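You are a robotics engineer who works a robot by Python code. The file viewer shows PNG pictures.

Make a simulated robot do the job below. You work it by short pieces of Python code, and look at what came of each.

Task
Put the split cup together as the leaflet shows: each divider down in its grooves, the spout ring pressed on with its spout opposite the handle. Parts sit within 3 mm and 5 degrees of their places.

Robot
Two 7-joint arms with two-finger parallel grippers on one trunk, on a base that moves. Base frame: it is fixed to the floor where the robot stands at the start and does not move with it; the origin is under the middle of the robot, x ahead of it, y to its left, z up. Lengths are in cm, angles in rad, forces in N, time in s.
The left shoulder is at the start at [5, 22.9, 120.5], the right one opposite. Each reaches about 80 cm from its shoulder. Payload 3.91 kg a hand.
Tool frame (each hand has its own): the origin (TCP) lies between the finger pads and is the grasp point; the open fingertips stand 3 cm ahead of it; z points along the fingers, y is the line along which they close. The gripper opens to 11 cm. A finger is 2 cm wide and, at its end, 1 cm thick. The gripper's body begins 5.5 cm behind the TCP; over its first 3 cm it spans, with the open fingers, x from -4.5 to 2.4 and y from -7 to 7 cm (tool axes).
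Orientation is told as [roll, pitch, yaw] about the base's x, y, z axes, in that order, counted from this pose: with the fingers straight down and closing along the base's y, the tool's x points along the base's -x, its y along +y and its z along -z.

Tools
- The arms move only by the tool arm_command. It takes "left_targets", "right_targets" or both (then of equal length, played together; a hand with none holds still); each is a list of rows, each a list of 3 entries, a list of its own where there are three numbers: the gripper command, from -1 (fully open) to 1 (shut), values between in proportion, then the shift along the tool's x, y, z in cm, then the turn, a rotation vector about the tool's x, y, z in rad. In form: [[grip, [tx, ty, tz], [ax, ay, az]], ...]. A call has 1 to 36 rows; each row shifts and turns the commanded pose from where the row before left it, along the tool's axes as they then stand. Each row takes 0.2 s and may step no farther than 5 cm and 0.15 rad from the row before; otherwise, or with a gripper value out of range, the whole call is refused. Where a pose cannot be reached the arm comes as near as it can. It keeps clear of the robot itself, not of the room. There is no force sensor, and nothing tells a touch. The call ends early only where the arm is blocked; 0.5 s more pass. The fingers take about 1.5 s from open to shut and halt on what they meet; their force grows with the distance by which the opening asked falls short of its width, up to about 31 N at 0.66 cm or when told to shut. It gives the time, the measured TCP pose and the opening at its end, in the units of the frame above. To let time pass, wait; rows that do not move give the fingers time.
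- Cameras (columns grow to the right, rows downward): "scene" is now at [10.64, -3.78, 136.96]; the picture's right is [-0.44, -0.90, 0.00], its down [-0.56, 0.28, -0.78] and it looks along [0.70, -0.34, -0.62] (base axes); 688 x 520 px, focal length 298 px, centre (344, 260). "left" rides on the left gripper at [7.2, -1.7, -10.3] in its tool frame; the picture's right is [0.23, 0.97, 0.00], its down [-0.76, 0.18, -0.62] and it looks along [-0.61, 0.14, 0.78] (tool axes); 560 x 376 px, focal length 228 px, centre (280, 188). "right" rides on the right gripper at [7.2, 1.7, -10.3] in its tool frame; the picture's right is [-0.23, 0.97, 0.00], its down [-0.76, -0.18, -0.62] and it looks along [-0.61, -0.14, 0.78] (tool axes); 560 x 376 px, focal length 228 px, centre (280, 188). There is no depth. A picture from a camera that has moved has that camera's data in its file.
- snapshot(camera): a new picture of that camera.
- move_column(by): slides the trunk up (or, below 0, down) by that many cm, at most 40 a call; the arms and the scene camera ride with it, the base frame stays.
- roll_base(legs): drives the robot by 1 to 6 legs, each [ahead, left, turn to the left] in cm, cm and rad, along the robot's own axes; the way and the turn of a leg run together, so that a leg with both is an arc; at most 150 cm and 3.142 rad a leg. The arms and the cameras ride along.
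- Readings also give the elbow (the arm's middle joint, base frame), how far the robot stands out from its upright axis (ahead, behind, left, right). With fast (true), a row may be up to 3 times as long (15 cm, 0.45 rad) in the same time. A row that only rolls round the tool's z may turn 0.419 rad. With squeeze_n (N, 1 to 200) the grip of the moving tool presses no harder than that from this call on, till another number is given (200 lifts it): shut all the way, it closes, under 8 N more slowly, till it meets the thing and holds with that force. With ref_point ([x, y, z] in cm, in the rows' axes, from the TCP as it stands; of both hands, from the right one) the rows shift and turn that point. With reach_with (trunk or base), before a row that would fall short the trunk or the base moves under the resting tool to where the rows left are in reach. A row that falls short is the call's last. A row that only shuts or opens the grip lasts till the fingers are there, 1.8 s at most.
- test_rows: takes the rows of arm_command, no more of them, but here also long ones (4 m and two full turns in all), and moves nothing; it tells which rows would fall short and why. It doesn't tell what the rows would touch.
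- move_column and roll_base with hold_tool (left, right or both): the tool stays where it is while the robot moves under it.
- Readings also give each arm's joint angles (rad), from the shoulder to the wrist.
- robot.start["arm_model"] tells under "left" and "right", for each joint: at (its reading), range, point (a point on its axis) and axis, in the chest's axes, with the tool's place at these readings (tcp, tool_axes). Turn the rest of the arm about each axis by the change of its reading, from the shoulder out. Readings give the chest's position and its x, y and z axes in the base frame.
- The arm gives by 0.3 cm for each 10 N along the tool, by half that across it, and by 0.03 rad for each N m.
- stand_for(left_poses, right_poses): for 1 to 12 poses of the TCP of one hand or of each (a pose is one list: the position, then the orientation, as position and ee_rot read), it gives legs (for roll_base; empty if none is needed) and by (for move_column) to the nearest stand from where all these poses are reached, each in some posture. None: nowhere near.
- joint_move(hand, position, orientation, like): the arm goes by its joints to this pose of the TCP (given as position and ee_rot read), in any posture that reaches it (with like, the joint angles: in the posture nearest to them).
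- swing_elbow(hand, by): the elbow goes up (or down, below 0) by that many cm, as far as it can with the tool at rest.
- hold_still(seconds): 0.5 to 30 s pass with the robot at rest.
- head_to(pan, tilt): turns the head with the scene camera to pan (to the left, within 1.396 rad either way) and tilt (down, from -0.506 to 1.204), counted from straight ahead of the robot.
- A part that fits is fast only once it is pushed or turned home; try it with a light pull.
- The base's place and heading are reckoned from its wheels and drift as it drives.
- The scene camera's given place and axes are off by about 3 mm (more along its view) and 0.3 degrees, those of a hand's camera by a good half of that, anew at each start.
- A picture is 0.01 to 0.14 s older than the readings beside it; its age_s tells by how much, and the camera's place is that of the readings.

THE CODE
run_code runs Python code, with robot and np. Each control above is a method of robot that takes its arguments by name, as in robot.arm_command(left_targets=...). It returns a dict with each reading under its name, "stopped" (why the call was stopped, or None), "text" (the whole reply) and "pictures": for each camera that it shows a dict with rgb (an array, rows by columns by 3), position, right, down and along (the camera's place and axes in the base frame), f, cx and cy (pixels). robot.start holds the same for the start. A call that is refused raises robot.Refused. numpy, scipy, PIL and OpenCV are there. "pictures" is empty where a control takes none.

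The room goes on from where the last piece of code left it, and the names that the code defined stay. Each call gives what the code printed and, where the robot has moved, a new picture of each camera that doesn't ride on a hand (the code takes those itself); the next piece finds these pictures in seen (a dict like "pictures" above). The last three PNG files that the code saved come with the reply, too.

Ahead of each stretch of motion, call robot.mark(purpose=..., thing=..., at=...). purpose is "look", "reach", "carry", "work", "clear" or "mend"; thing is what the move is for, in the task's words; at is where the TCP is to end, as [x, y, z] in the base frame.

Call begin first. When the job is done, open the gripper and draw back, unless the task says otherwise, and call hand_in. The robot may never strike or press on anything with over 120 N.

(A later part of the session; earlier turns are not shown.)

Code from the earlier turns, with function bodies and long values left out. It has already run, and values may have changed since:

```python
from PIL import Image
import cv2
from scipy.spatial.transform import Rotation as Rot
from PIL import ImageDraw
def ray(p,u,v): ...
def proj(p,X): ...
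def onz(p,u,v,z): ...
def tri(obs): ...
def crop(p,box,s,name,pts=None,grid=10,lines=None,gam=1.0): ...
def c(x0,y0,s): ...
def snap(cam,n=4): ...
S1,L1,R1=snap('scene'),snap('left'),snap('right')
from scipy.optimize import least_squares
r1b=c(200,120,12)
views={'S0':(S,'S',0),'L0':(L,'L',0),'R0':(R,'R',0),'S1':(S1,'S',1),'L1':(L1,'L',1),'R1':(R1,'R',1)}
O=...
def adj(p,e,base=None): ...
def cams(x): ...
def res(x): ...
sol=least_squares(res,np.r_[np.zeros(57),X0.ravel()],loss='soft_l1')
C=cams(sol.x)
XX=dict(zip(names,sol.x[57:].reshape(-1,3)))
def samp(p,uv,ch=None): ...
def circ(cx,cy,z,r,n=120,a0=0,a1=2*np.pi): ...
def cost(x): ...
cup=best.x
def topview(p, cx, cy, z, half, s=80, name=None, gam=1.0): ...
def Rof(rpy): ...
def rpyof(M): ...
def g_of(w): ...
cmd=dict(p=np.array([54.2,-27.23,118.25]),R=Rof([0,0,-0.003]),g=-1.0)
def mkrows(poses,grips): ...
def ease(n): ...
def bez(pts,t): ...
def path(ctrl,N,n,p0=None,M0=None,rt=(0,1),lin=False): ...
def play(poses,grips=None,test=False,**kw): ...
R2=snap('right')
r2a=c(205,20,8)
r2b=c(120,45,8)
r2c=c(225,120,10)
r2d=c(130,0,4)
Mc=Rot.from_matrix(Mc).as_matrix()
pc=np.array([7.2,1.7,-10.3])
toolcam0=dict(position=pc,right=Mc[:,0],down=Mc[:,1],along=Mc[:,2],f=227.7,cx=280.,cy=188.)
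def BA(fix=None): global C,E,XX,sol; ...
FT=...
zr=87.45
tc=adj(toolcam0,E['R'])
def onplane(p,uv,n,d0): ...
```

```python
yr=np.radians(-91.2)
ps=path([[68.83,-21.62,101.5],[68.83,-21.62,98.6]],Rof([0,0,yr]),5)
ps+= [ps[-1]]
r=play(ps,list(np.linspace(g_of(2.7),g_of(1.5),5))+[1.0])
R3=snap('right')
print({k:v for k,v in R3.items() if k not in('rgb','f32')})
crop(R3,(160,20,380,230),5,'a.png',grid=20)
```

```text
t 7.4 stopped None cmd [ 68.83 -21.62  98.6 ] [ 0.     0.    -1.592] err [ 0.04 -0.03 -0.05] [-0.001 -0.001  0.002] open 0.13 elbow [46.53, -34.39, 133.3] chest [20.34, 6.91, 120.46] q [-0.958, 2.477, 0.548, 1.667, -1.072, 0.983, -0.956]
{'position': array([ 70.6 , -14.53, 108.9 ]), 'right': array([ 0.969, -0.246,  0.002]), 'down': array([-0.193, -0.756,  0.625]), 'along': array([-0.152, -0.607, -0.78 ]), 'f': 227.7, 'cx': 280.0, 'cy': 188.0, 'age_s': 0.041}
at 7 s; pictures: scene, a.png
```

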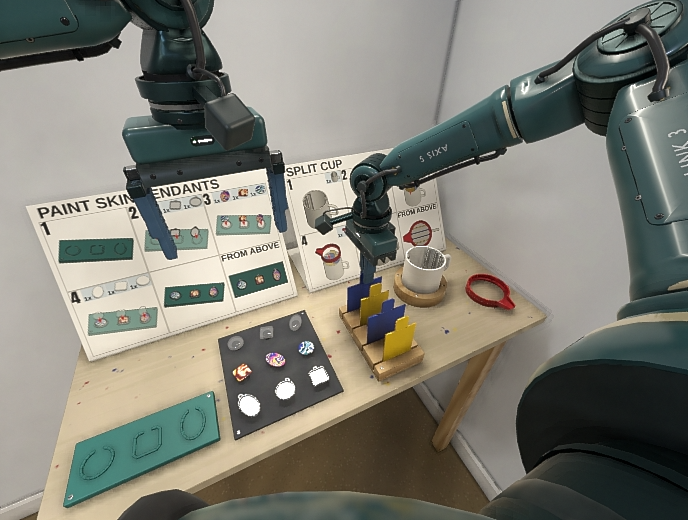

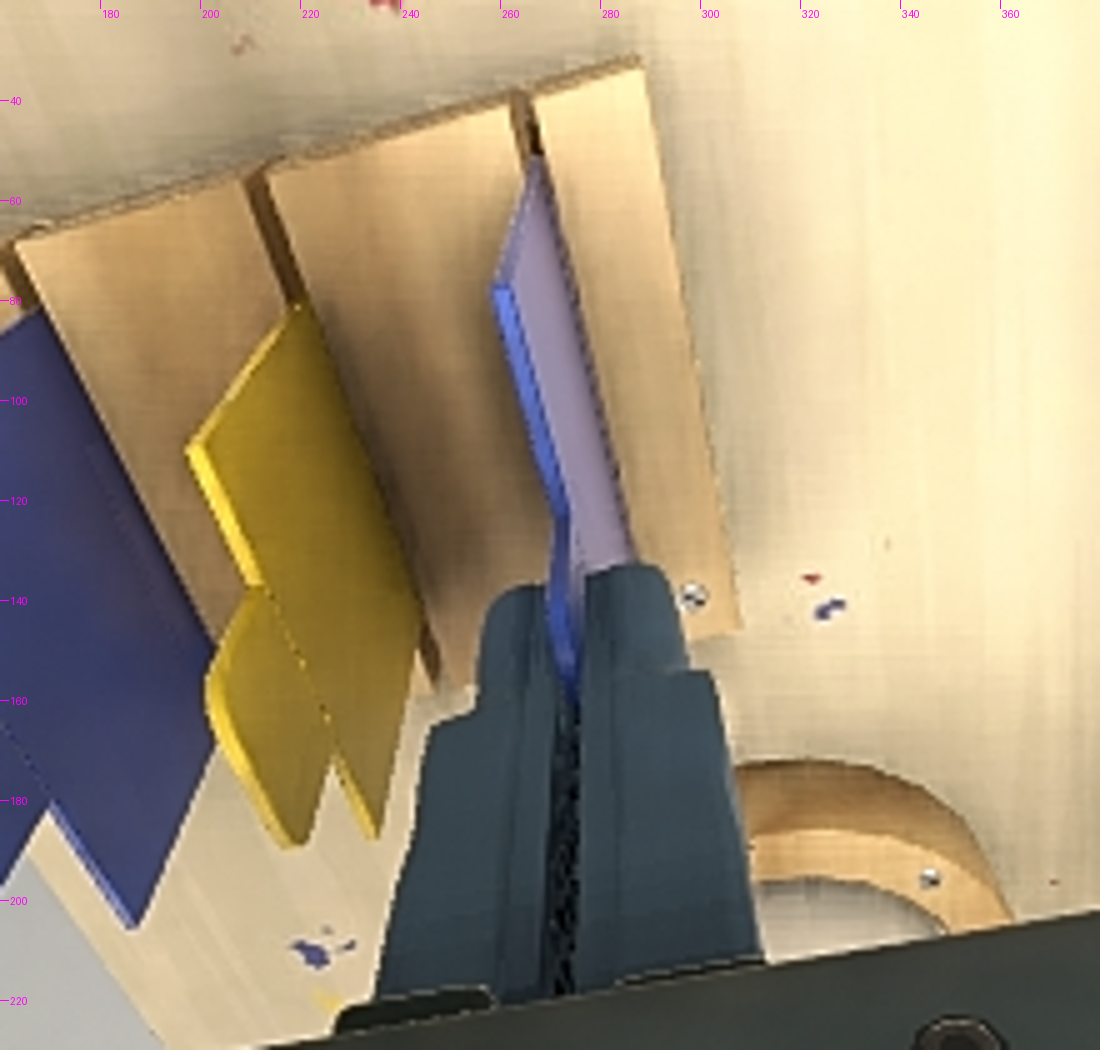

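```python
yc=np.radians(-100.7)
robot.mark(purpose="carry",thing="first blue divider",at=[70.84,-38.5,98.5])
p1=path([[68.83,-21.62,103.0]],None,3,lin=True)
p2=path([[68.83,-21.62,112],[69.5,-26,114.5],[70.84,-38.5,115],[70.84,-38.5,112.0]],Rof([0,0,yc]),12,p0=p1[-1][0],rt=(0.15,0.9),lin=True)
for q,_ in p2: print(q)
r=play(p1+p2,1.0)
R4=snap('right',6);S4=snap('scene')
print({k:v for k,v in R4.items() if k not in('rgb','f32')})
crop(R4,(205,25,335,155),8,'a.png',gam=1.3)
crop(S4,(380,180,480,310),8,'b.png')
```

```text
[ 68.858 -21.81  105.739]
[ 68.94  -22.4   107.995]
[ 69.073 -23.401 109.82 ]
[ 69.252 -24.793 111.259]
[ 69.467 -26.53  112.35 ]
[ 69.709 -28.538 113.125]
[ 69.965 -30.711 113.607]
[ 70.22  -32.921 113.815]
[ 70.455 -35.006 113.758]
[ 70.652 -36.78  113.44 ]
[ 70.789 -38.026 112.857]
[ 70.84 -38.5  112.  ]
t 10.9 stopped None cmd [ 70.84 -38.5  112.  ] [ 0.     0.    -1.758] err [-0.18 -0.05  0.13] [ 0.002  0.003 -0.004] open 0.13 elbow [40.9, -38.65, 134.79] chest [20.33, 6.92, 120.45] q [-0.756, 2.286, 0.513, 1.244, -0.969, 1.415, -1.319]
{'position': array([ 73.65, -31.81, 122.38]), 'right': array([ 0.913, -0.407, -0.003]), 'down': array([-0.318, -0.716,  0.621]), 'along': array([-0.255, -0.566, -0.784]), 'f': 227.7, 'cx': 280.0, 'cy': 188.0, 'age_s': 0.025}
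at 11 s; pictures: scene, a.png, b.png
```

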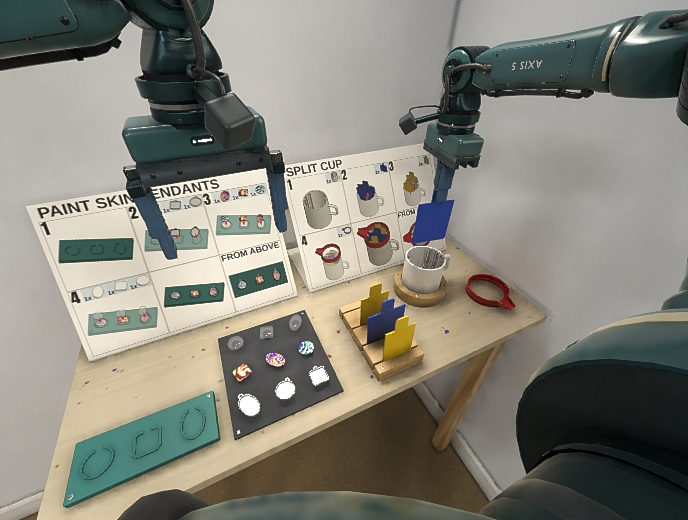

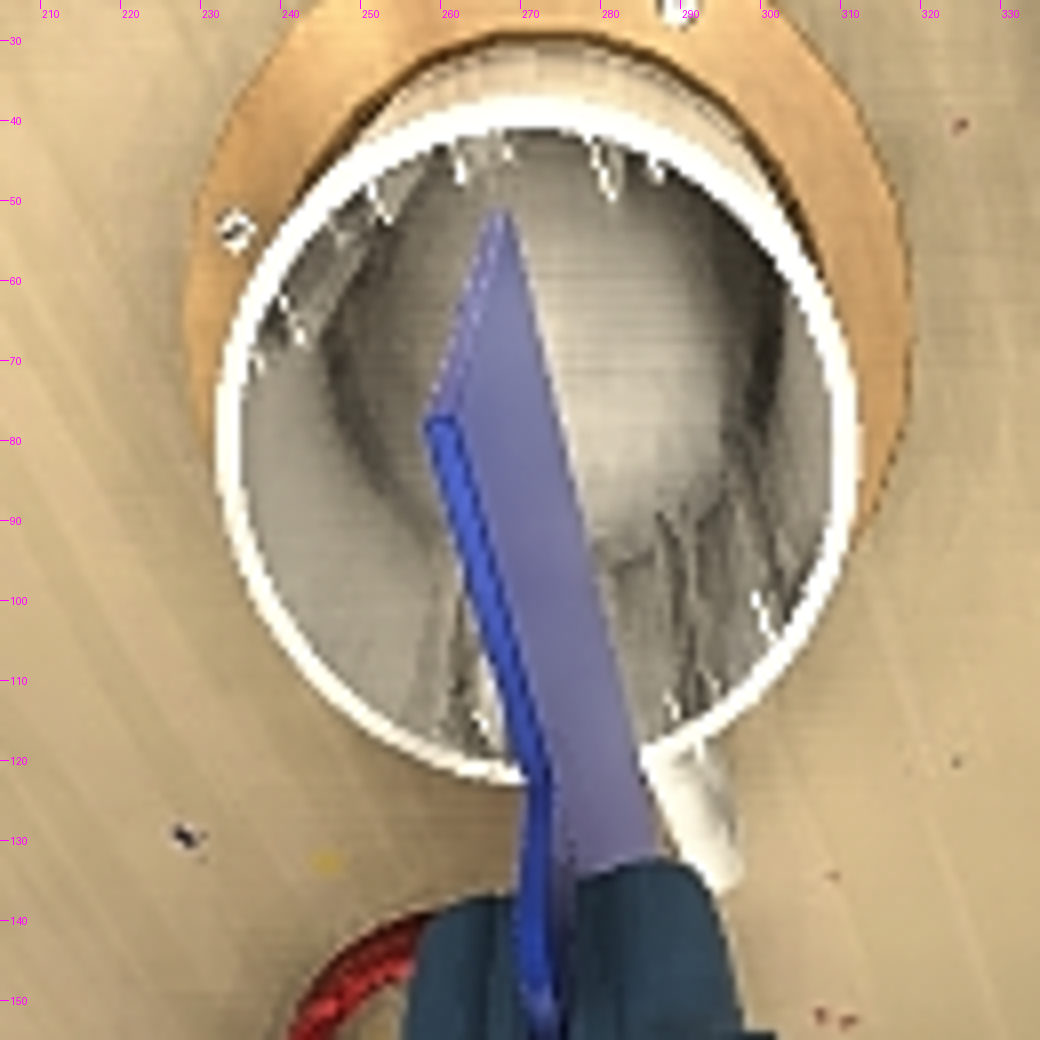

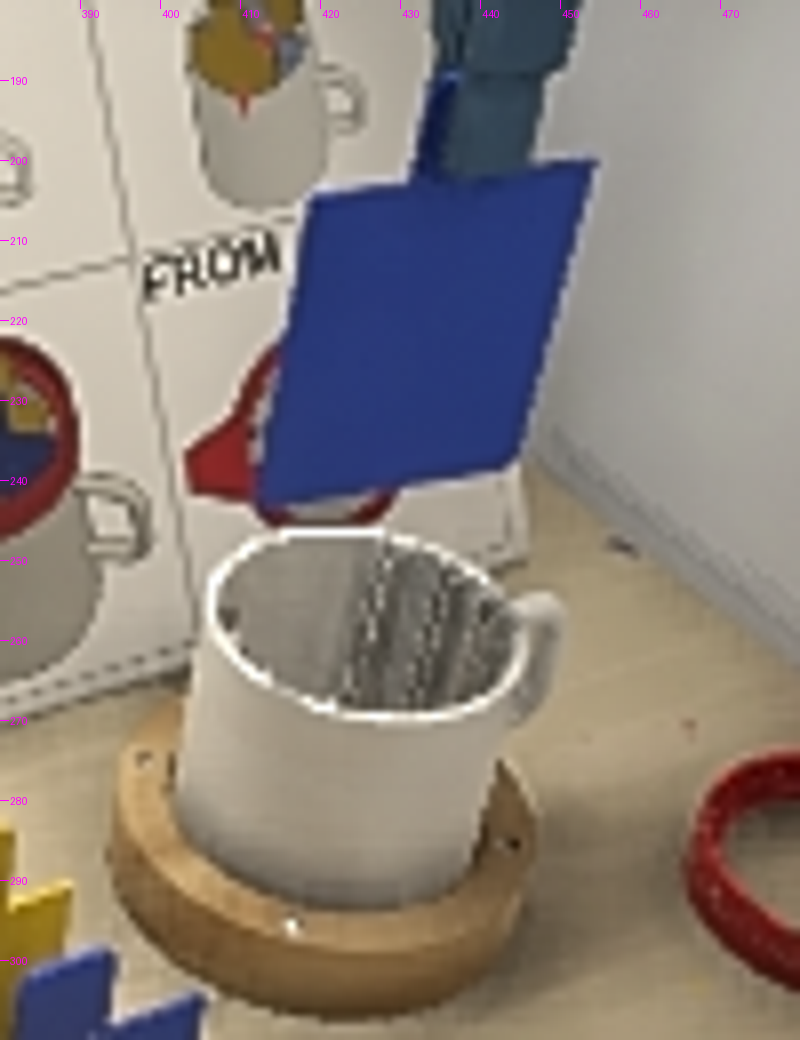

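```python
r4=c(205,25,8)
views['R4']=(R4,'R',1); views['R3']=(R3,'R',1)
r3=c(160,20,5)
for n,uv in dict(screw1=r4(235,230),spotsmall=r4(184,837)).items(): O[n]['R4']=uv
for n,uv in dict(screw2=r3(930,879),y2L=r3(196,443),y2R=r3(374,838),b1R=r3(134,927),spotblue=r3(311,953)).items(): O[n]['R3']=uv
O['screwrack2']=dict(R2=r2a(739,794),R3=r3(693,597))
crop(R4,(60,0,420,200),3,'a.png',grid=20)
BA()
def rimpts(p,cup,n=90,skip=None):
    # sub-pixel inner and outer edges of the white rim, radial search in the rim's plane
    out=[]
    for a in np.linspace(0,2*np.pi,n,endpoint=False):
        rr=np.arange(-0.6,0.6,0.01)+cup[3]
        X=np.stack([cup[0]+rr*np.cos(a),cup[1]+rr*np.sin(a),cup[2]+0*rr],1); uv=proj(p,X); v=samp(p,uv,2)
        i=np.argmax(np.convolve(v,np.ones(15)/15,'same'))
        if v[i]<215 or i<25 or i>95: continue
        lo=np.median(v[max(0,i-40):i-25]) if i>26 else v[0]; hi=np.median(v[i+25:i+40]) if i<94 else v[-1]
        j=i
        while j>0 and v[j]>(v[i]+lo)/2: j-=1
        k=i
        while k<len(v)-1 and v[k]>(v[i]+hi)/2: k+=1
        out.append((a,rr[j],rr[k],lo,hi,(uv[j]+uv[k])/2))
    return out
def fitrim(ks,cup):
    obs={k:np.array([o[5] for o in rimpts(C[k],cup)]) for k in ks}
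    def f(x):
        r=[]
        for k in ks:
            for uv in obs[k]:
                X=onz(C[k],*uv,x[2]); r.append((np.hypot(X[0]-x[0],X[1]-x[1])-x[3])*C[k]['f']/np.linalg.norm(X-C[k]['position']))
        return np.array(r)
    s=least_squares(f,cup,loss='soft_l1',f_scale=0.2); print('rim',s.x,np.median(np.abs(s.fun)),{k:len(v) for k,v in obs.items()}); return s.x
cup=fitrim(['R1','R4','S1','L1'],cup); cup=fitrim(['R1','R4','S1','L1'],cup); fitrim(['R1','R4'],cup)
print([(round(np.degrees(o[0])),round(o[1],2),round(o[2],2)) for o in rimpts(C['R4'],cup,24)])
def cupview(p,cup,z,th,half=5.5,s=100,gam=1.3,xr=None,yr=None):
    # cup frame: a = towards handle (down in picture), b = tool y (right in picture)
    a=np.array([np.cos(th),np.sin(th)]); b=np.array([-a[1],a[0]])
    xr=xr or (-half,half); yr=yr or (-half,half)
    B,A=np.meshgrid(np.arange(xr[0],xr[1],1/s)+.5/s,np.arange(yr[0],yr[1],1/s)+.5/s)
    X=np.stack([cup[0]+A*a[0]+B*b[0],cup[1]+A*a[1]+B*b[1],z+0*A],-1); uv=proj(p,X).astype(np.float32)
    im=cv2.remap(p['f32'],uv[...,0]-.5,uv[...,1]-.5,cv2.INTER_CUBIC)
    im=Image.fromarray((255*(np.clip(im,0,255)/255)**gam).astype(np.uint8)); d=ImageDraw.Draw(im)
    for t in np.arange(-6,6.1,0.5):
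        x=(t-xr[0])*s; d.line([x,0,x,10],fill=(255,0,255)); d.text((x+2,10),str(t),fill=(255,0,255))
        y=(t-yr[0])*s; d.line([0,y,10,y],fill=(255,0,255)); d.text((12,y-5),str(t),fill=(255,0,255))
    return im
cupview(C['R4'],cup,cup[2],yc,yr=(-5,7)).save('b.png')
```

```text
41.752251439010315 [ 0.671  0.446 -0.115  0.003  0.002 -0.005] [ 0.04  -0.024  0.133 -0.331  0.339 -0.029]
S0 [-0.004 -0.007 -0.013  0.    -0.    -0.   ]
L0 [-0.007 -0.01   0.     0.     0.     0.   ]
R0 [ 0.005  0.023 -0.014 -0.     0.     0.   ]
S1 [ 0.023  0.025  0.009 -0.     0.    -0.   ]
L1 [ 0.007  0.047  0.01  -0.    -0.    -0.   ]
R1 [ 0.052  0.017  0.012 -0.     0.     0.   ]
R2 [ 0.003  0.027  0.028 -0.     0.    -0.   ]
R4 [ 0.012  0.036  0.004 -0.     0.     0.   ]
R3 [-0.065 -0.046  0.016  0.    -0.    -0.   ]
spotblue [ 56.704 -35.367  84.794] {}
spotsmall [ 58.503 -43.66   84.862] {}
spotrack [ 54.849 -15.565  84.717] {}
spotred [ 66.944 -14.36   84.793] {}
spotred2 [ 79.833 -23.438  84.754] {}
screwrack [ 54.283 -17.089  87.568] {'S1': [-0.4, -0.2]}
screw1 [ 66.176 -33.962  87.75 ] {'S0': [0.1, -0.4], 'S1': [0.4, 0.1]}
screw2 [ 74.026 -34.102  87.793] {}
screw3 [ 66.014 -41.821  87.897] {'S1': [-0.4, -0.0]}
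y1R [ 55.509 -24.259  94.995] {}
y1L [ 55.675 -18.003  94.937] {}
b1R [ 60.001 -25.245  94.934] {'S1': [-0.1, -0.5]}
b1L [ 60.168 -17.205  94.969] {'S0': [-0.4, 0.1], 'R1': [-0.2, 0.4], 'L1': [0.4, 0.1]}
y2R [ 64.544 -24.437  94.979] {}
y2L [ 64.679 -18.142  94.993] {'R1': [-0.5, -0.0]}
b2R [ 68.486 -25.364  94.993] {'S1': [0.0, -0.4], 'L1': [-0.0, -0.5]}
b2L [ 68.646 -17.348  94.908] {}
b1tab [ 60.205 -21.227  97.655] {}
b2tab [ 68.546 -21.339  97.787] {}
y1tab [ 55.659 -21.148  97.839] {}
y2tab [ 64.817 -21.285  97.518] {'S1': [-0.2, 0.6], 'L1': [-0.5, 0.4]}
rackFR [ 53.283 -26.071  87.364] {}
screwrack2 [ 69.895 -25.254  87.924] {}
rim [ 70.029 -37.94   94.862   4.357] 0.11840776009024577 {'R1': 90, 'R4': 84, 'S1': 70, 'L1': 40}
rim [ 70.029 -37.942  94.859   4.357] 0.11282614890869617 {'R1': 90, 'R4': 82, 'S1': 71, 'L1': 42}
rim [ 70.029 -37.932  94.901   4.35 ] 0.10527761633447136 {'R1': 90, 'R4': 82}
[(0, np.float64(4.16), np.float64(4.53)), (15, np.float64(4.15), np.float64(4.54)), (30, np.float64(4.19), np.float64(4.55)), (45, np.float64(4.15), np.float64(4.53)), (60, np.float64(4.19), np.float64(4.56)), (75, np.float64(4.17), np.float64(4.53)), (90, np.float64(4.2), np.float64(4.51)), (105, np.float64(4.21), np.float64(4.54)), (120, np.float64(4.19), np.float64(4.54)), (135, np.float64(4.23), np.float64(4.54)), (150, np.float64(4.19), np.float64(4.53)), (165, np.float64(4.22), np.float64(4.53)), (180, np.float64(4.2), np.float64(4.56)), (195, np.float64(4.19), np.float64(4.53)), (210, np.float64(4.19), np.float64(4.53)), (225, np.float64(4.19), np.float64(4.52)), (240, np.float64(4.2), np.float64(4.51)), (270, np.float64(4.19), np.float64(4.46)), (285, np.float64(4.15), np.float64(4.52)), (300, np.float64(4.17), np.float64(4.52)), (315, np.float64(4.12), np.float64(4.5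)), (330, np.float64(4.19), np.float64(4.55)), (345, np.float64(4.16), np.float64(4.52))]
at 11 s; pictures: a.png, b.png
```

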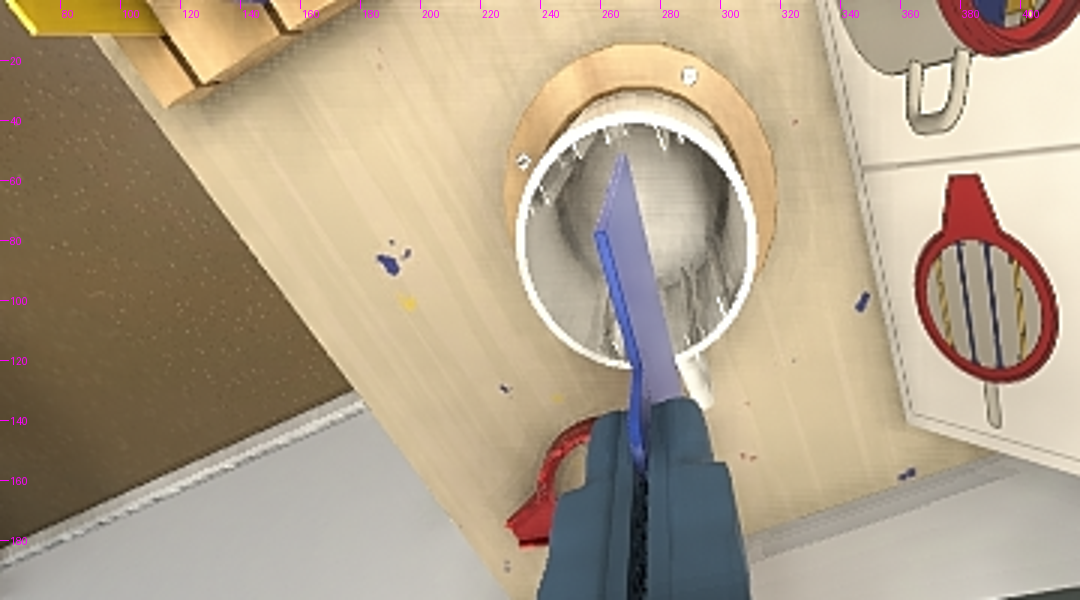

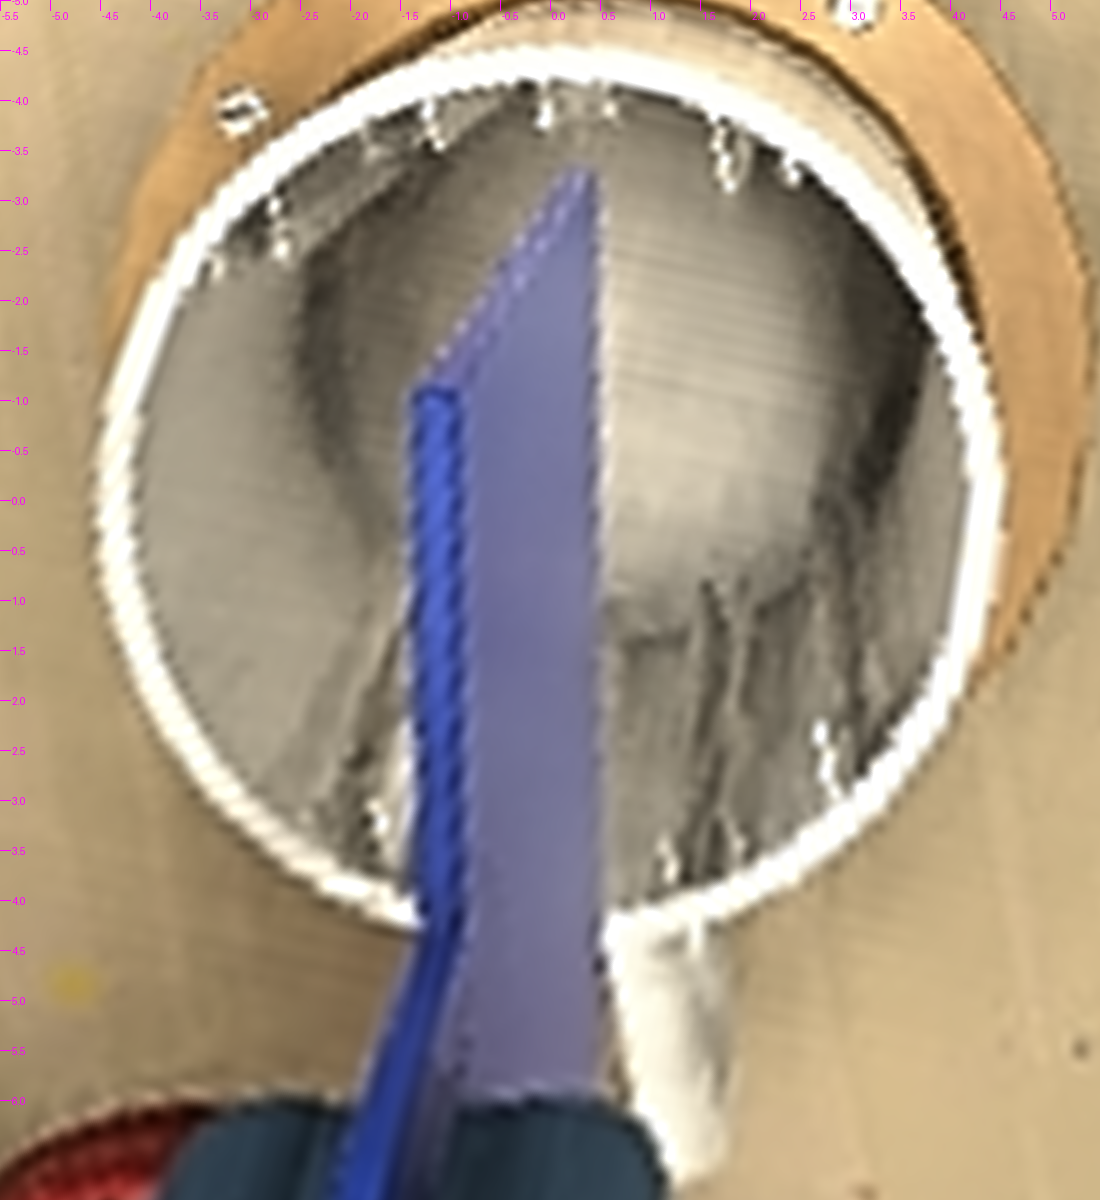

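```python
th=np.radians(-91.2)
cupview(C['R4'],cup,cup[2],th,yr=(-5,6),gam=1.5).save('a.png')
cupview(C['R1'],cup,cup[2],th,yr=(-5,6),gam=1.2).save('b.png')
crop(R4,(250,42,300,140),11,'c.png')
print(tri([(C['R1'],*r1b(85,748)),(C['R4'],*r4(726,885))]))
```

```text
(array([ 69.952, -45.649,  92.887]), [array([-0.3,  0.1]), array([-0.1, -0.4])])
at 11 s; pictures: a.png, b.png, c.png
```

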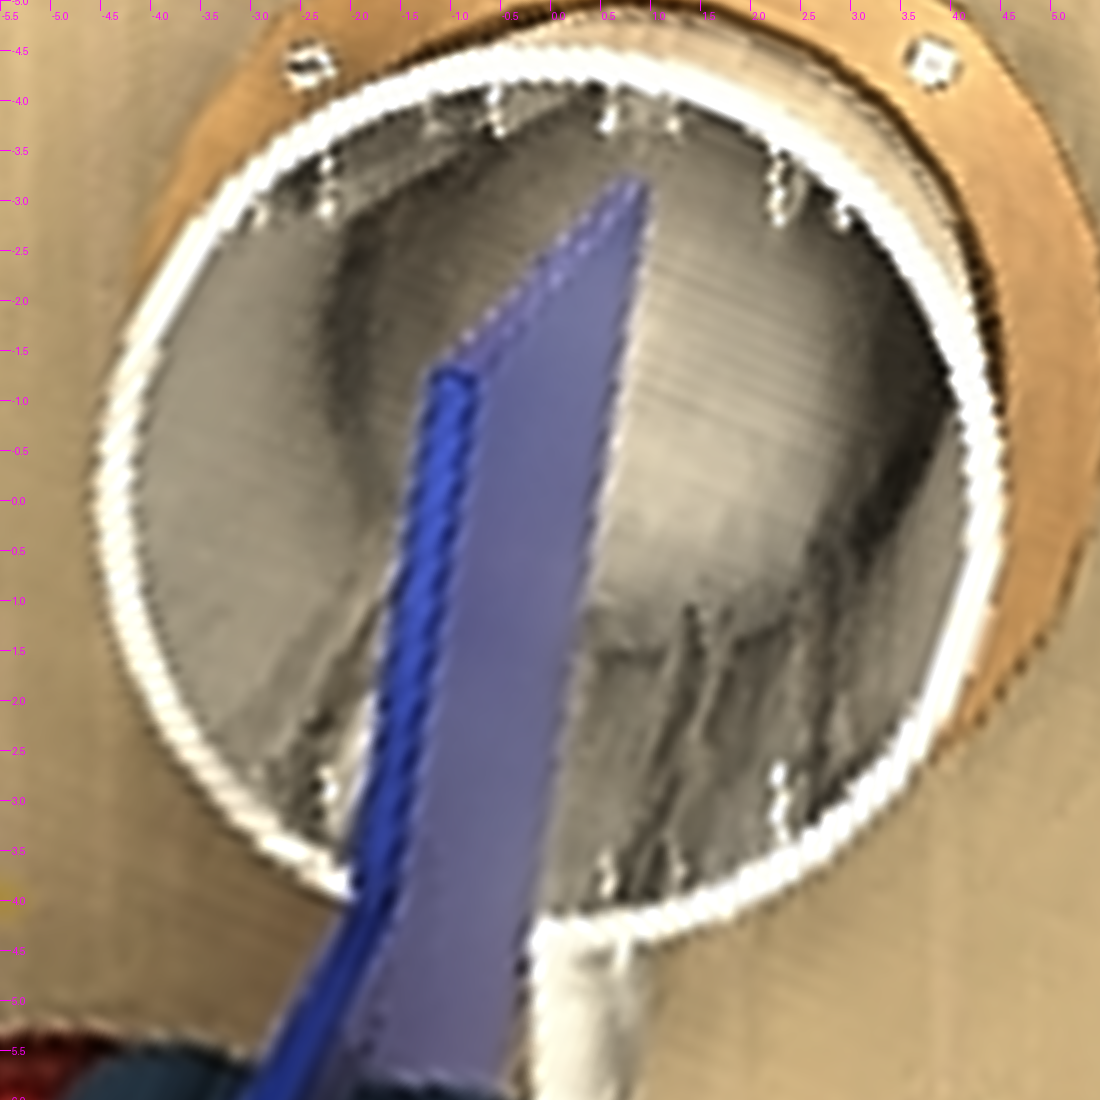

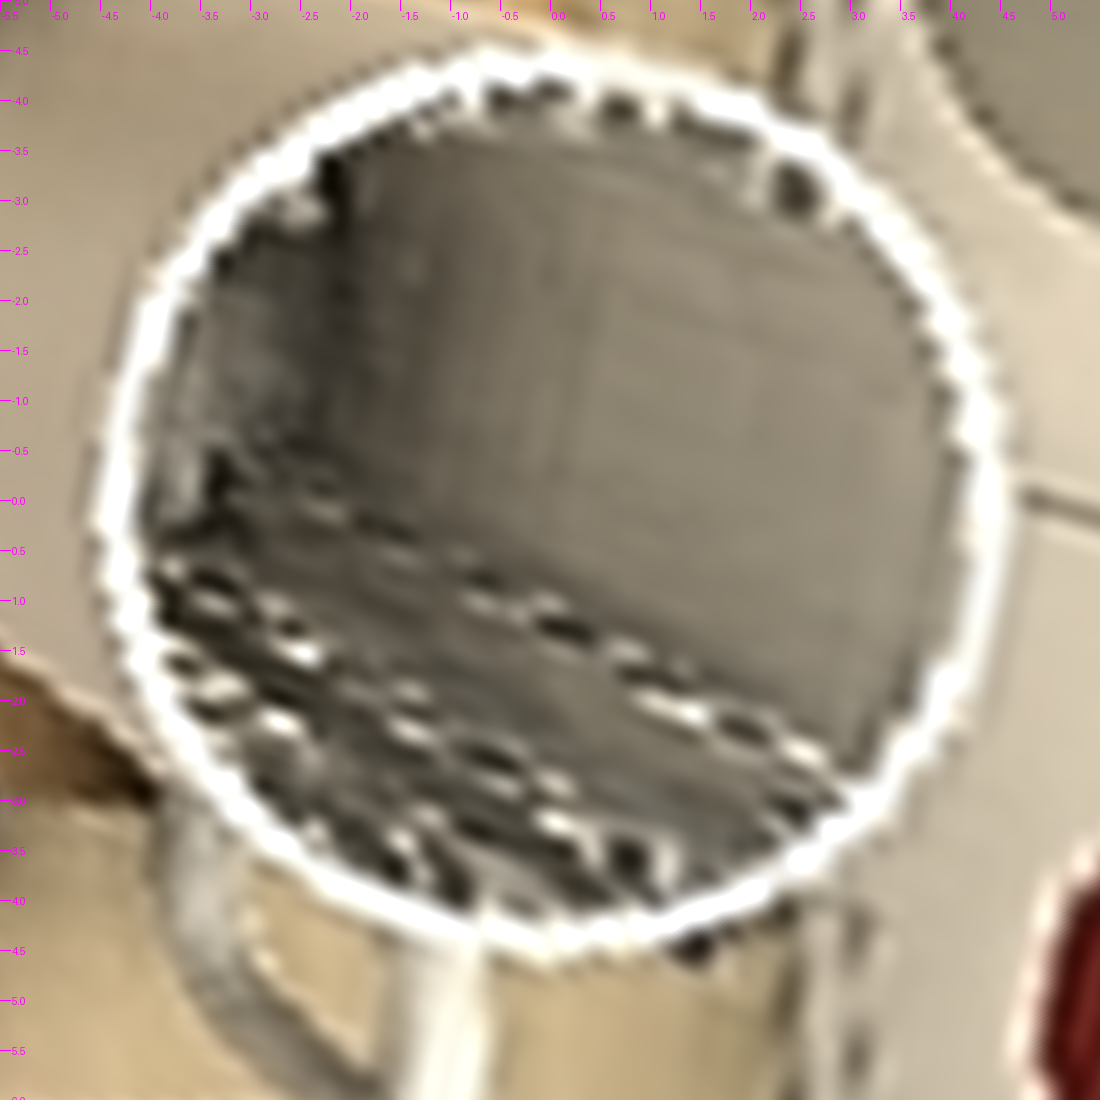

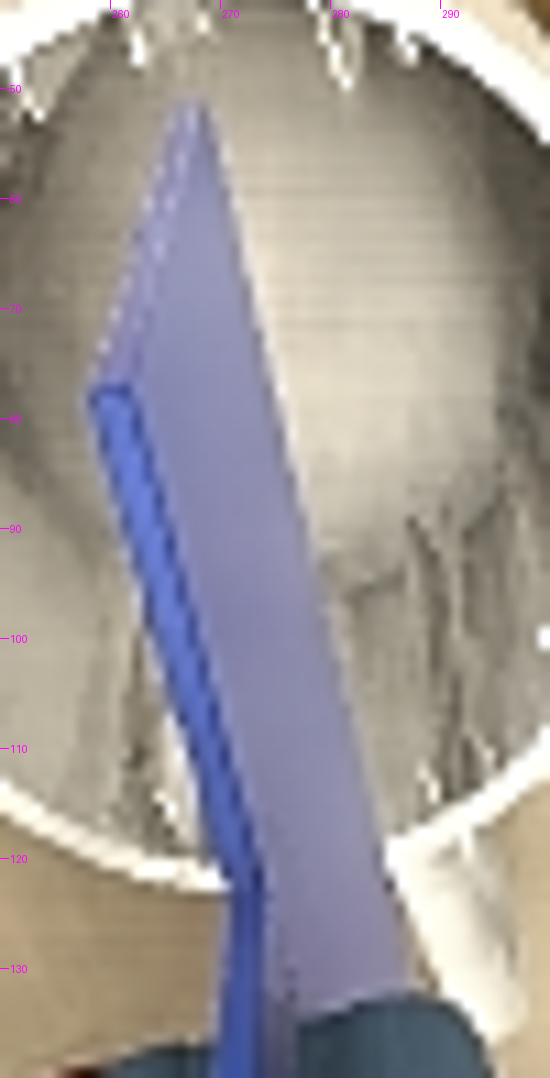

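```python
def toolpose(p):
    # tool pose that goes with an adjusted right-camera picture
    tc=adj(toolcam0,E['R']); Mt=np.stack([tc['right'],tc['down'],tc['along']],1); Mw=np.stack([p['right'],p['down'],p['along']],1)
    Rw=Rot.from_matrix(Mw@Mt.T).as_matrix(); return p['position']-Rw@tc['position'],Rw
tc=adj(toolcam0,E['R'])
for k in ['R1','R2','R3','R4']:
    q,M=toolpose(C[k]); print(k,q,rpyof(M))
q,M=toolpose(C['R4']); s4=c(380,180,8); S4a=adj(S4,E['S']+sol.x[21+18:27+18])
for n,uv in dict(BN=s4(253,506),BF=s4(516,466),TN=s4(311,196),TF=s4(599,157)).items():
    X=onplane(S4a,uv,M[:,1],M[:,1]@q-0.11); print(n,M.T@(X-q))
r4c=c(250,42,11)
for n,uv,z in [('TN-',r4c(87,388),3.67),('TN+',r4c(130,382),3.67),('tab-',r4c(224,880),3.67),('tab+',r4c(265,870),3.67)]: print(n,onplane(tc,uv,[0,0,1],z))
for z in (12.8,13.0,13.2,13.4):
    print(z,[onplane(tc,uv,[0,0,1],z) for uv in (r4c(179,104),r4c(205,99),r4c(310,520),r4c(386,855),r4c(416,985))])
```

```text
R1 [ 53.982 -27.245 118.33 ] [-0.     0.003 -0.005]
R2 [ 68.496 -21.674 103.584] [ 0.003 -0.002 -1.59 ]
R3 [ 68.719 -21.673  98.569] [ 0.001 -0.002 -1.59 ]
R4 [ 70.605 -38.548 112.075] [-0.002  0.004 -1.761]
BN [ 4.31 -0.11 12.97]
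BF [-3.747 -0.11  13.029]
TN [ 4.277 -0.11   3.571]
TF [-3.793 -0.11   3.517]
TN- [ 4.316 -0.161  3.67 ]
TN+ [4.294 0.061 3.67 ]
tab- [ 1.63  -0.135  3.67 ]
tab+ [1.635 0.109 3.67 ]
12.8 [array([ 4.297, -0.101, 12.8  ]), array([ 4.284,  0.109, 12.8  ]), array([ 1.003,  0.191, 12.8  ]), array([-2.102,  0.199, 12.8  ]), array([-3.459,  0.207, 12.8  ])]
13.0 [array([ 4.273, -0.117, 13.   ]), array([ 4.259,  0.095, 13.   ]), array([ 0.95 ,  0.177, 13.   ]), array([-2.183,  0.185, 13.   ]), array([-3.551,  0.194, 13.   ])]
13.2 [array([ 4.248, -0.132, 13.2  ]), array([ 4.235,  0.081, 13.2  ]), array([ 0.897,  0.164, 13.2  ]), array([-2.263,  0.172, 13.2  ]), array([-3.643,  0.181, 13.2  ])]
13.4 [array([ 4.224, -0.148, 13.4  ]), array([ 4.21 ,  0.067, 13.4  ]), array([ 0.843,  0.151, 13.4  ]), array([-2.343,  0.159, 13.4  ]), array([-3.735,  0.167, 13.4  ])]
at 11 s; pictures: none, as the robot has not moved
```

```python
av=np.array([np.cos(th),np.sin(th),0]); bv=np.array([-av[1],av[0],0]); cc=np.array([cup[0],cup[1],cup[2]])
off=q-cmd['p']; print('off',off)
dv=np.array([0.255,0.04,13.0])
Rc=Rof([0,0,th])
tgt=cc+0.88*bv+[0,0,0.45]-Rc@dv-np.array([-0.15,-0.03,0.03])
print(tgt)
r=play(path([tgt],Rof([0,0,th+0.002]),5),1.0)
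def look(name,n=6):
    p=snap('right',n); views[name]=(p,'R',1); C[name]=adj(p,E['R']); return C[name]
def rimlocal(p,cup):
    x=np.array(cup,float)
    for it in range(2):
        pts=np.array([onz(p,*o[5],x[2])[:2] for o in rimpts(p,x,180) if 0.24<o[2]-o[1]<0.45])
        s=least_squares(lambda y:np.hypot(pts[:,0]-y[0],pts[:,1]-y[1])-y[2],[x[0],x[1],x[3]],loss='soft_l1',f_scale=0.02)
        x[0],x[1],x[3]=s.x
    print('rim local',x,len(pts),np.median(np.abs(s.fun))); return x
p=look('R5'); cl5=rimlocal(p,cup); q,M=toolpose(p); print(q,rpyof(M))
cupview(p,cl5,cup[2],th,yr=(-5,6),gam=1.5).save('a.png')
crop(p,(250,35,300,85),20,'b.png',gam=1.5)
S5=snap('scene');crop(S5,(390,205,470,300),10,'c.png')
```

```text
off [-0.235 -0.048  0.075]
[ 71.013 -38.185 108.279]
t 12.4 stopped None cmd [ 71.013 -38.185 108.279] [ 0.    0.   -1.59] err [-0.143 -0.085  0.041] [ 0.001 -0.002  0.003] open 0.13 elbow [41.55, -39.49, 132.94] chest [20.35, 6.83, 120.39] q [-0.824, 2.253, 0.546, 1.292, -1.021, 1.344, -1.452]
rim local [ 69.906 -37.756  94.859   4.347] 125 0.007355456608856059
[ 70.657 -38.088 108.266] [ 0.003  0.001 -1.588]
at 12 s; pictures: scene, a.png, b.png, c.png
```

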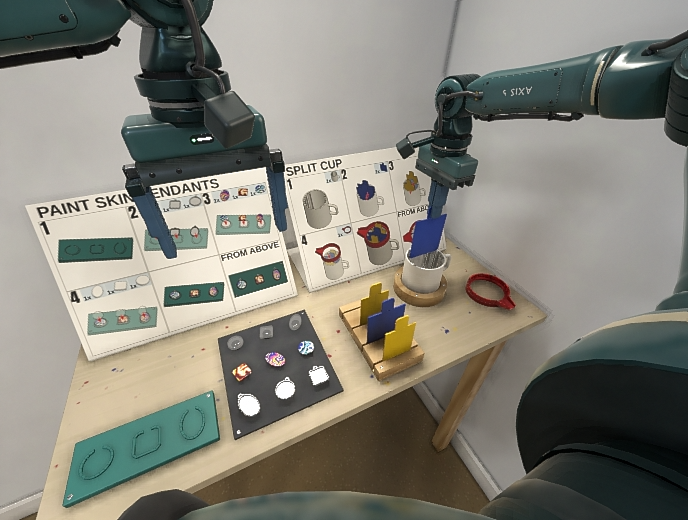

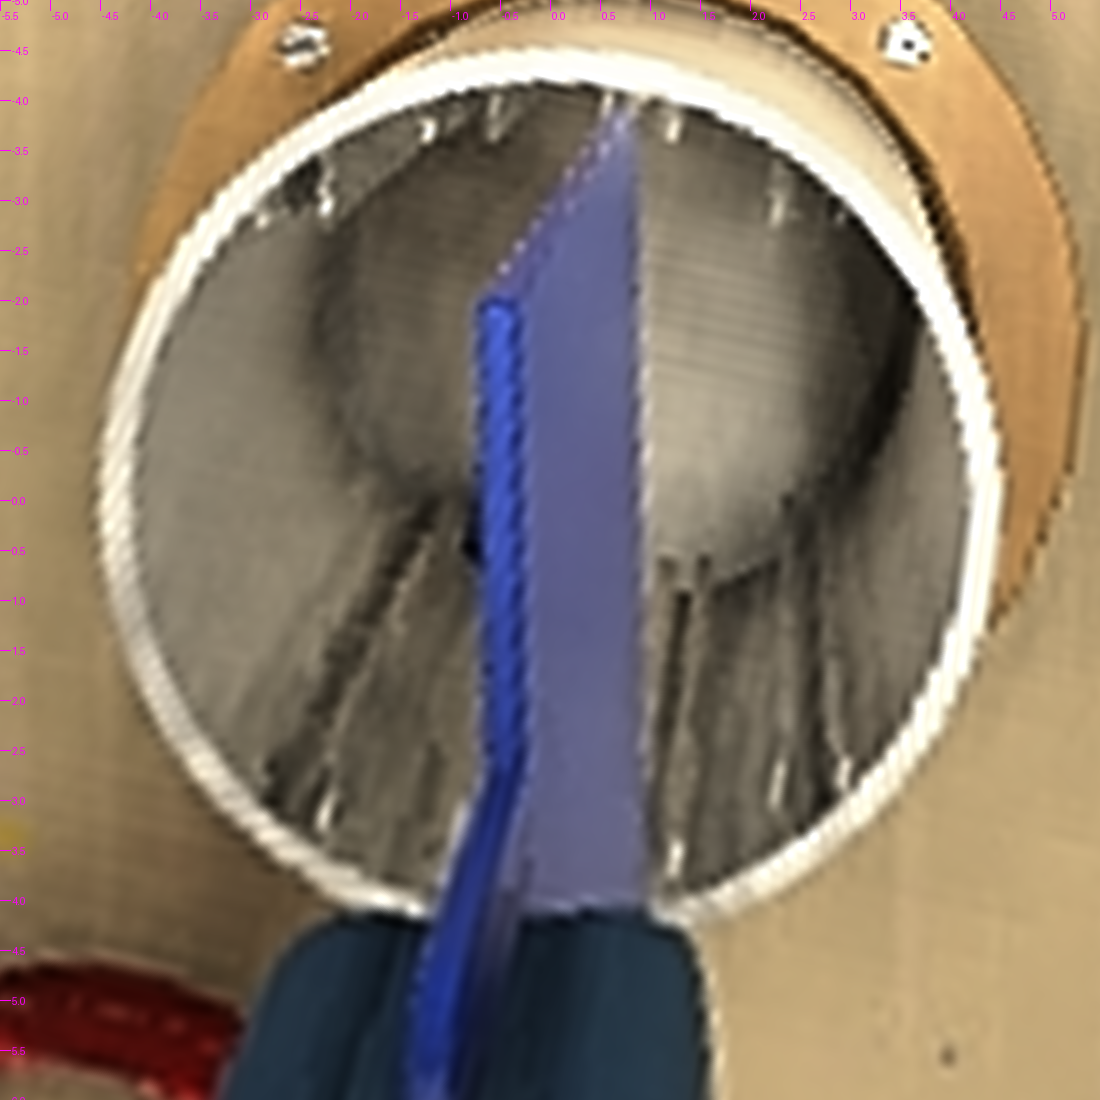

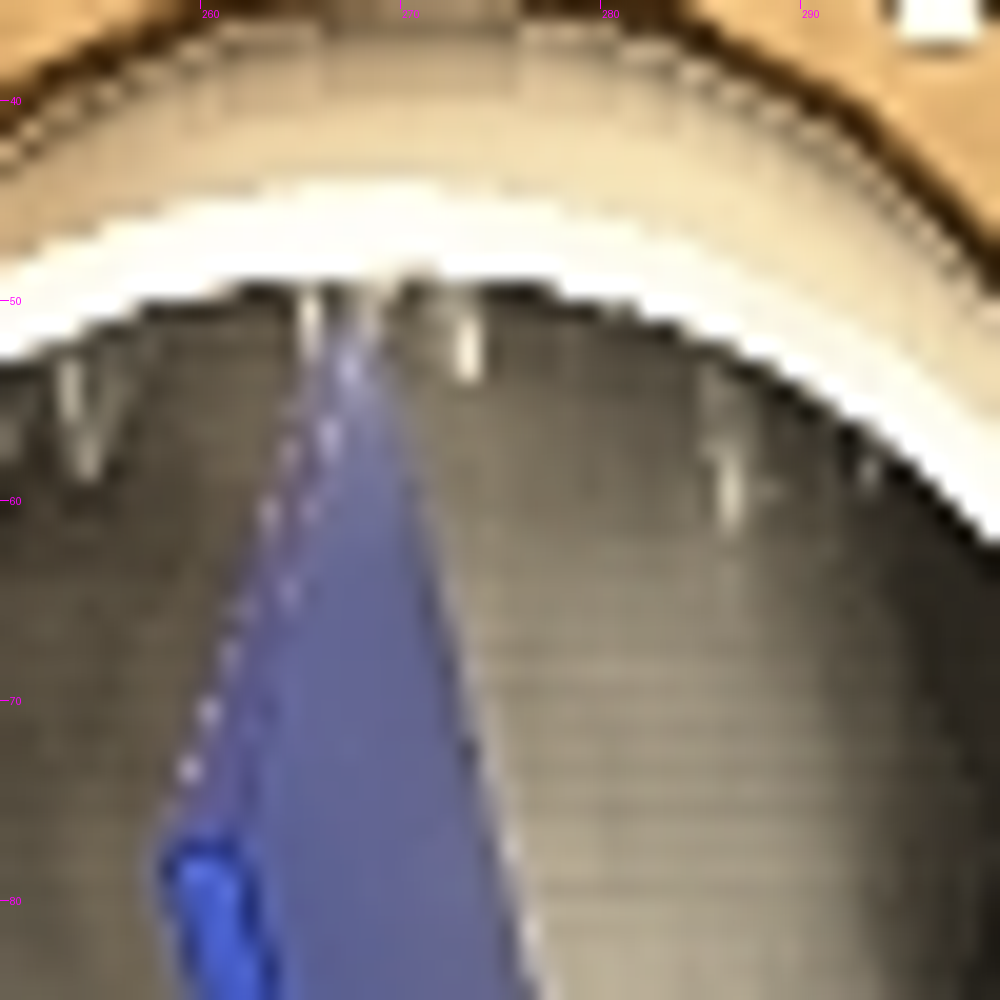

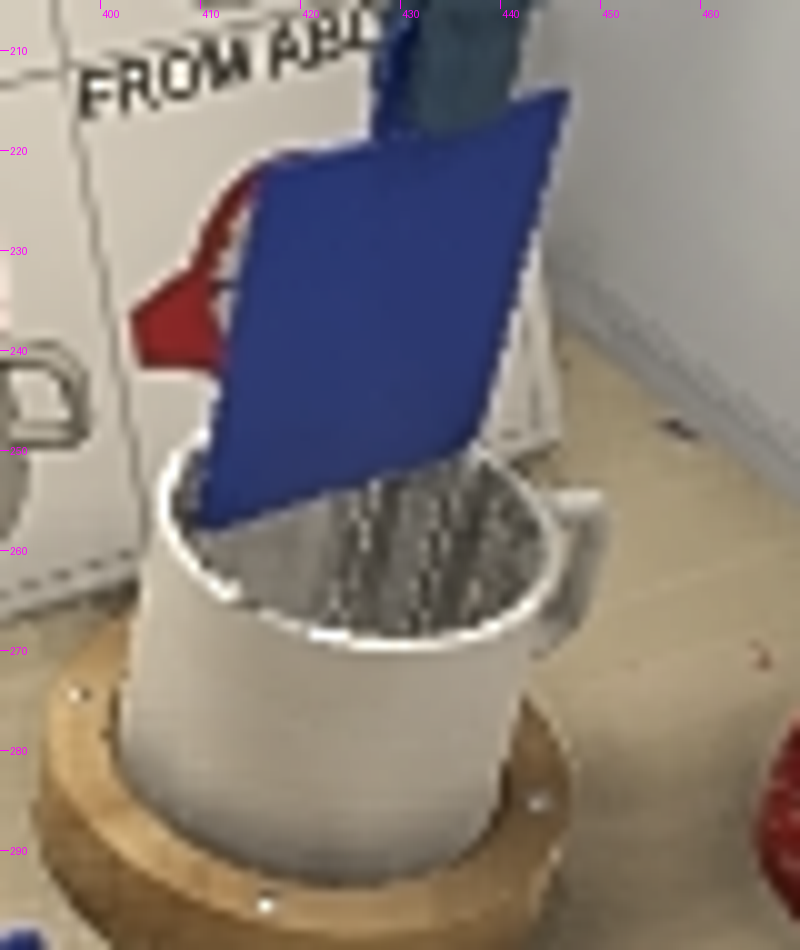

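```python
def cupXY(cl,a,b,z): 
    a=np.asarray(a,float);b=np.asarray(b,float)
    return np.stack([cl[0]+a*av[0]+b*bv[0],cl[1]+a*av[1]+b*bv[1],z+0*a+0*b],-1)
def tocup(cl,X): d=np.asarray(X)-[cl[0],cl[1],cl[2]]; return np.stack([d@av,d@bv,d[...,2]],-1)
def chroma(v,col): return v[...,2]-(v[...,0]+v[...,1])/2 if col=='b' else (v[...,0]+v[...,1])/2-v[...,2]
def edgefit(p,cl,z,b0,arange,col):
    pts=[]
    for a in np.arange(arange[0],arange[1],0.1):
        bb=np.arange(b0-0.5,b0+0.5,0.01); v=chroma(samp(p,proj(p,cupXY(cl,a+0*bb,bb,z))),col)
        hi=np.median(v[12:28]);lo=np.median(v[72:90]); 
        if hi-lo<20: continue
        k=np.where((v[:-1]>=(hi+lo)/2)&(v[1:]<(hi+lo)/2))[0]
        if len(k): pts.append((a,bb[k[-1]]+.005))
    pts=np.array(pts); s=least_squares(lambda x:x[0]+x[1]*pts[:,0]-pts[:,1],[b0,0],loss='soft_l1',f_scale=0.02)
    print('edge b0, slope',s.x,len(pts),np.std(s.fun)); return s.x
def ribs(p,cl,lst,z):
    for a0,a1,b0 in lst:
        bb=np.arange(b0-0.2,b0+0.2,0.01); A,B=np.meshgrid(np.linspace(a0,a1,12),bb)
        v=samp(p,proj(p,cupXY(cl,A,B,z))).mean((1,2)); w=np.clip(v-(v.max()+np.median(v))/2,0,None)
        print('rib',(a0+a1)/2,b0,round(float((w*bb).sum()/w.sum()),3),round(float(v.max()-np.median(v))))
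RL=[(-3.95,-3.65,1.23),(-4.05,-3.8,0.57),(-4.0,-3.65,-0.55),(-3.85,-3.6,-1.22),(-3.3,-2.85,-2.26),(-3.3,-2.8,2.28),(3.45,3.8,1.24),(2.65,3.2,2.28),(2.8,3.3,-2.24),(2.6,2.85,2.93)]
zb=(q+M@dv)[2]; print(zb)
e=edgefit(p,cl5,zb,0.95,(-2.8,3.4),'b'); ribs(p,cl5,RL,cup[2]-0.1)
print('corner',tocup(cl5,onz(p,267.5,51.2,zb)), 'model',tocup(cl5,q+M@np.array([4.28,0,13.0])),tocup(cl5,q+M@np.array([-3.77,0,13.0])))
print('R4'); cl4=rimlocal(C['R4'],cup); ribs(C['R4'],cl4,RL[:7]+[(3.5,3.9,0.57)]+RL[7:9],cup[2]-0.1)
```

```text
95.26690303546354
edge b0, slope [0.929 0.012] 62 0.012714041142686405
rib -3.8 1.23 1.231 42
rib -3.925 0.57 0.57 42
rib -3.825 -0.55 -0.561 38
rib -3.725 -1.22 -1.227 63
rib -3.075 -2.26 -2.254 59
rib -3.05 2.28 2.278 34
rib 3.625 1.24 1.25 62
rib 2.925 2.28 2.275 39
rib 3.05 -2.24 -2.247 38
rib 2.725 2.93 2.95 66
corner [-3.967  0.771  0.408] model [-3.979  0.779  0.412] [4.071 0.81  0.403]
R4
rim local [ 70.027 -37.928  94.859   4.355] 160 0.01030411368742934
rib -3.8 1.23 1.215 28
rib -3.925 0.57 0.612 44
rib -3.825 -0.55 -0.546 37
rib -3.725 -1.22 -1.212 25
rib -3.075 -2.26 -2.249 41
rib -3.05 2.28 2.263 56
rib 3.625 1.24 1.263 30
rib 3.7 0.57 0.572 32
rib 2.925 2.28 2.294 60
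rib 3.05 -2.24 -2.189 21
at 12 s; pictures: none, as the robot has not moved
```

```python
yawc=rpyof(cmd['R'])[2]-0.010; Rn=Rof([0,0,yawc])
t1=cmd['p']+0.085*bv-0.05*av
ps=[(t1+[0,0,-0.1],Rn),(t1+[0,0,-0.25],Rn),(t1+[0,0,-0.6],Rn),(t1+[0,0,-1.2],Rn),(t1+[0,0,-1.9],Rn)]
r=play(ps,1.0)
p=look('R6'); cl6=rimlocal(p,cup); q,M=toolpose(p); print(q,rpyof(M))
zb=(q+M@dv)[2]; e=edgefit(p,cl6,zb,0.95,(-2.8,2.5),'b')
print('model',tocup(cl6,q+M@np.array([4.28,0,13.0])),tocup(cl6,q+M@np.array([-3.77,0,13.0])))
crop(p,(215,30,335,160),8,'a.png',gam=1.4,pts=[(260,77),(267.5,51.2)])
S6=snap('scene');crop(S6,(390,205,470,300),10,'c.png')
```

```text
t 13.8 stopped None cmd [ 71.099 -38.136 106.379] [ 0.   0.  -1.6] err [-0.089 -0.064  0.021] [-0.001 -0.002 -0.   ] open 0.13 elbow [41.89, -39.37, 132.65] chest [20.36, 6.83, 120.39] q [-0.86, 2.253, 0.538, 1.297, -1.023, 1.302, -1.438]
rim local [ 69.977 -37.864  94.859   4.348] 141 0.005362391089579255
[ 70.83  -38.142 106.344] [ 0.002  0.    -1.601]
edge b0, slope [ 1.001 -0.006] 53 0.0066767547689792536
model [-4.025  0.919 -1.513] [ 4.025  0.845 -1.516]
at 14 s; pictures: scene, a.png, c.png
```

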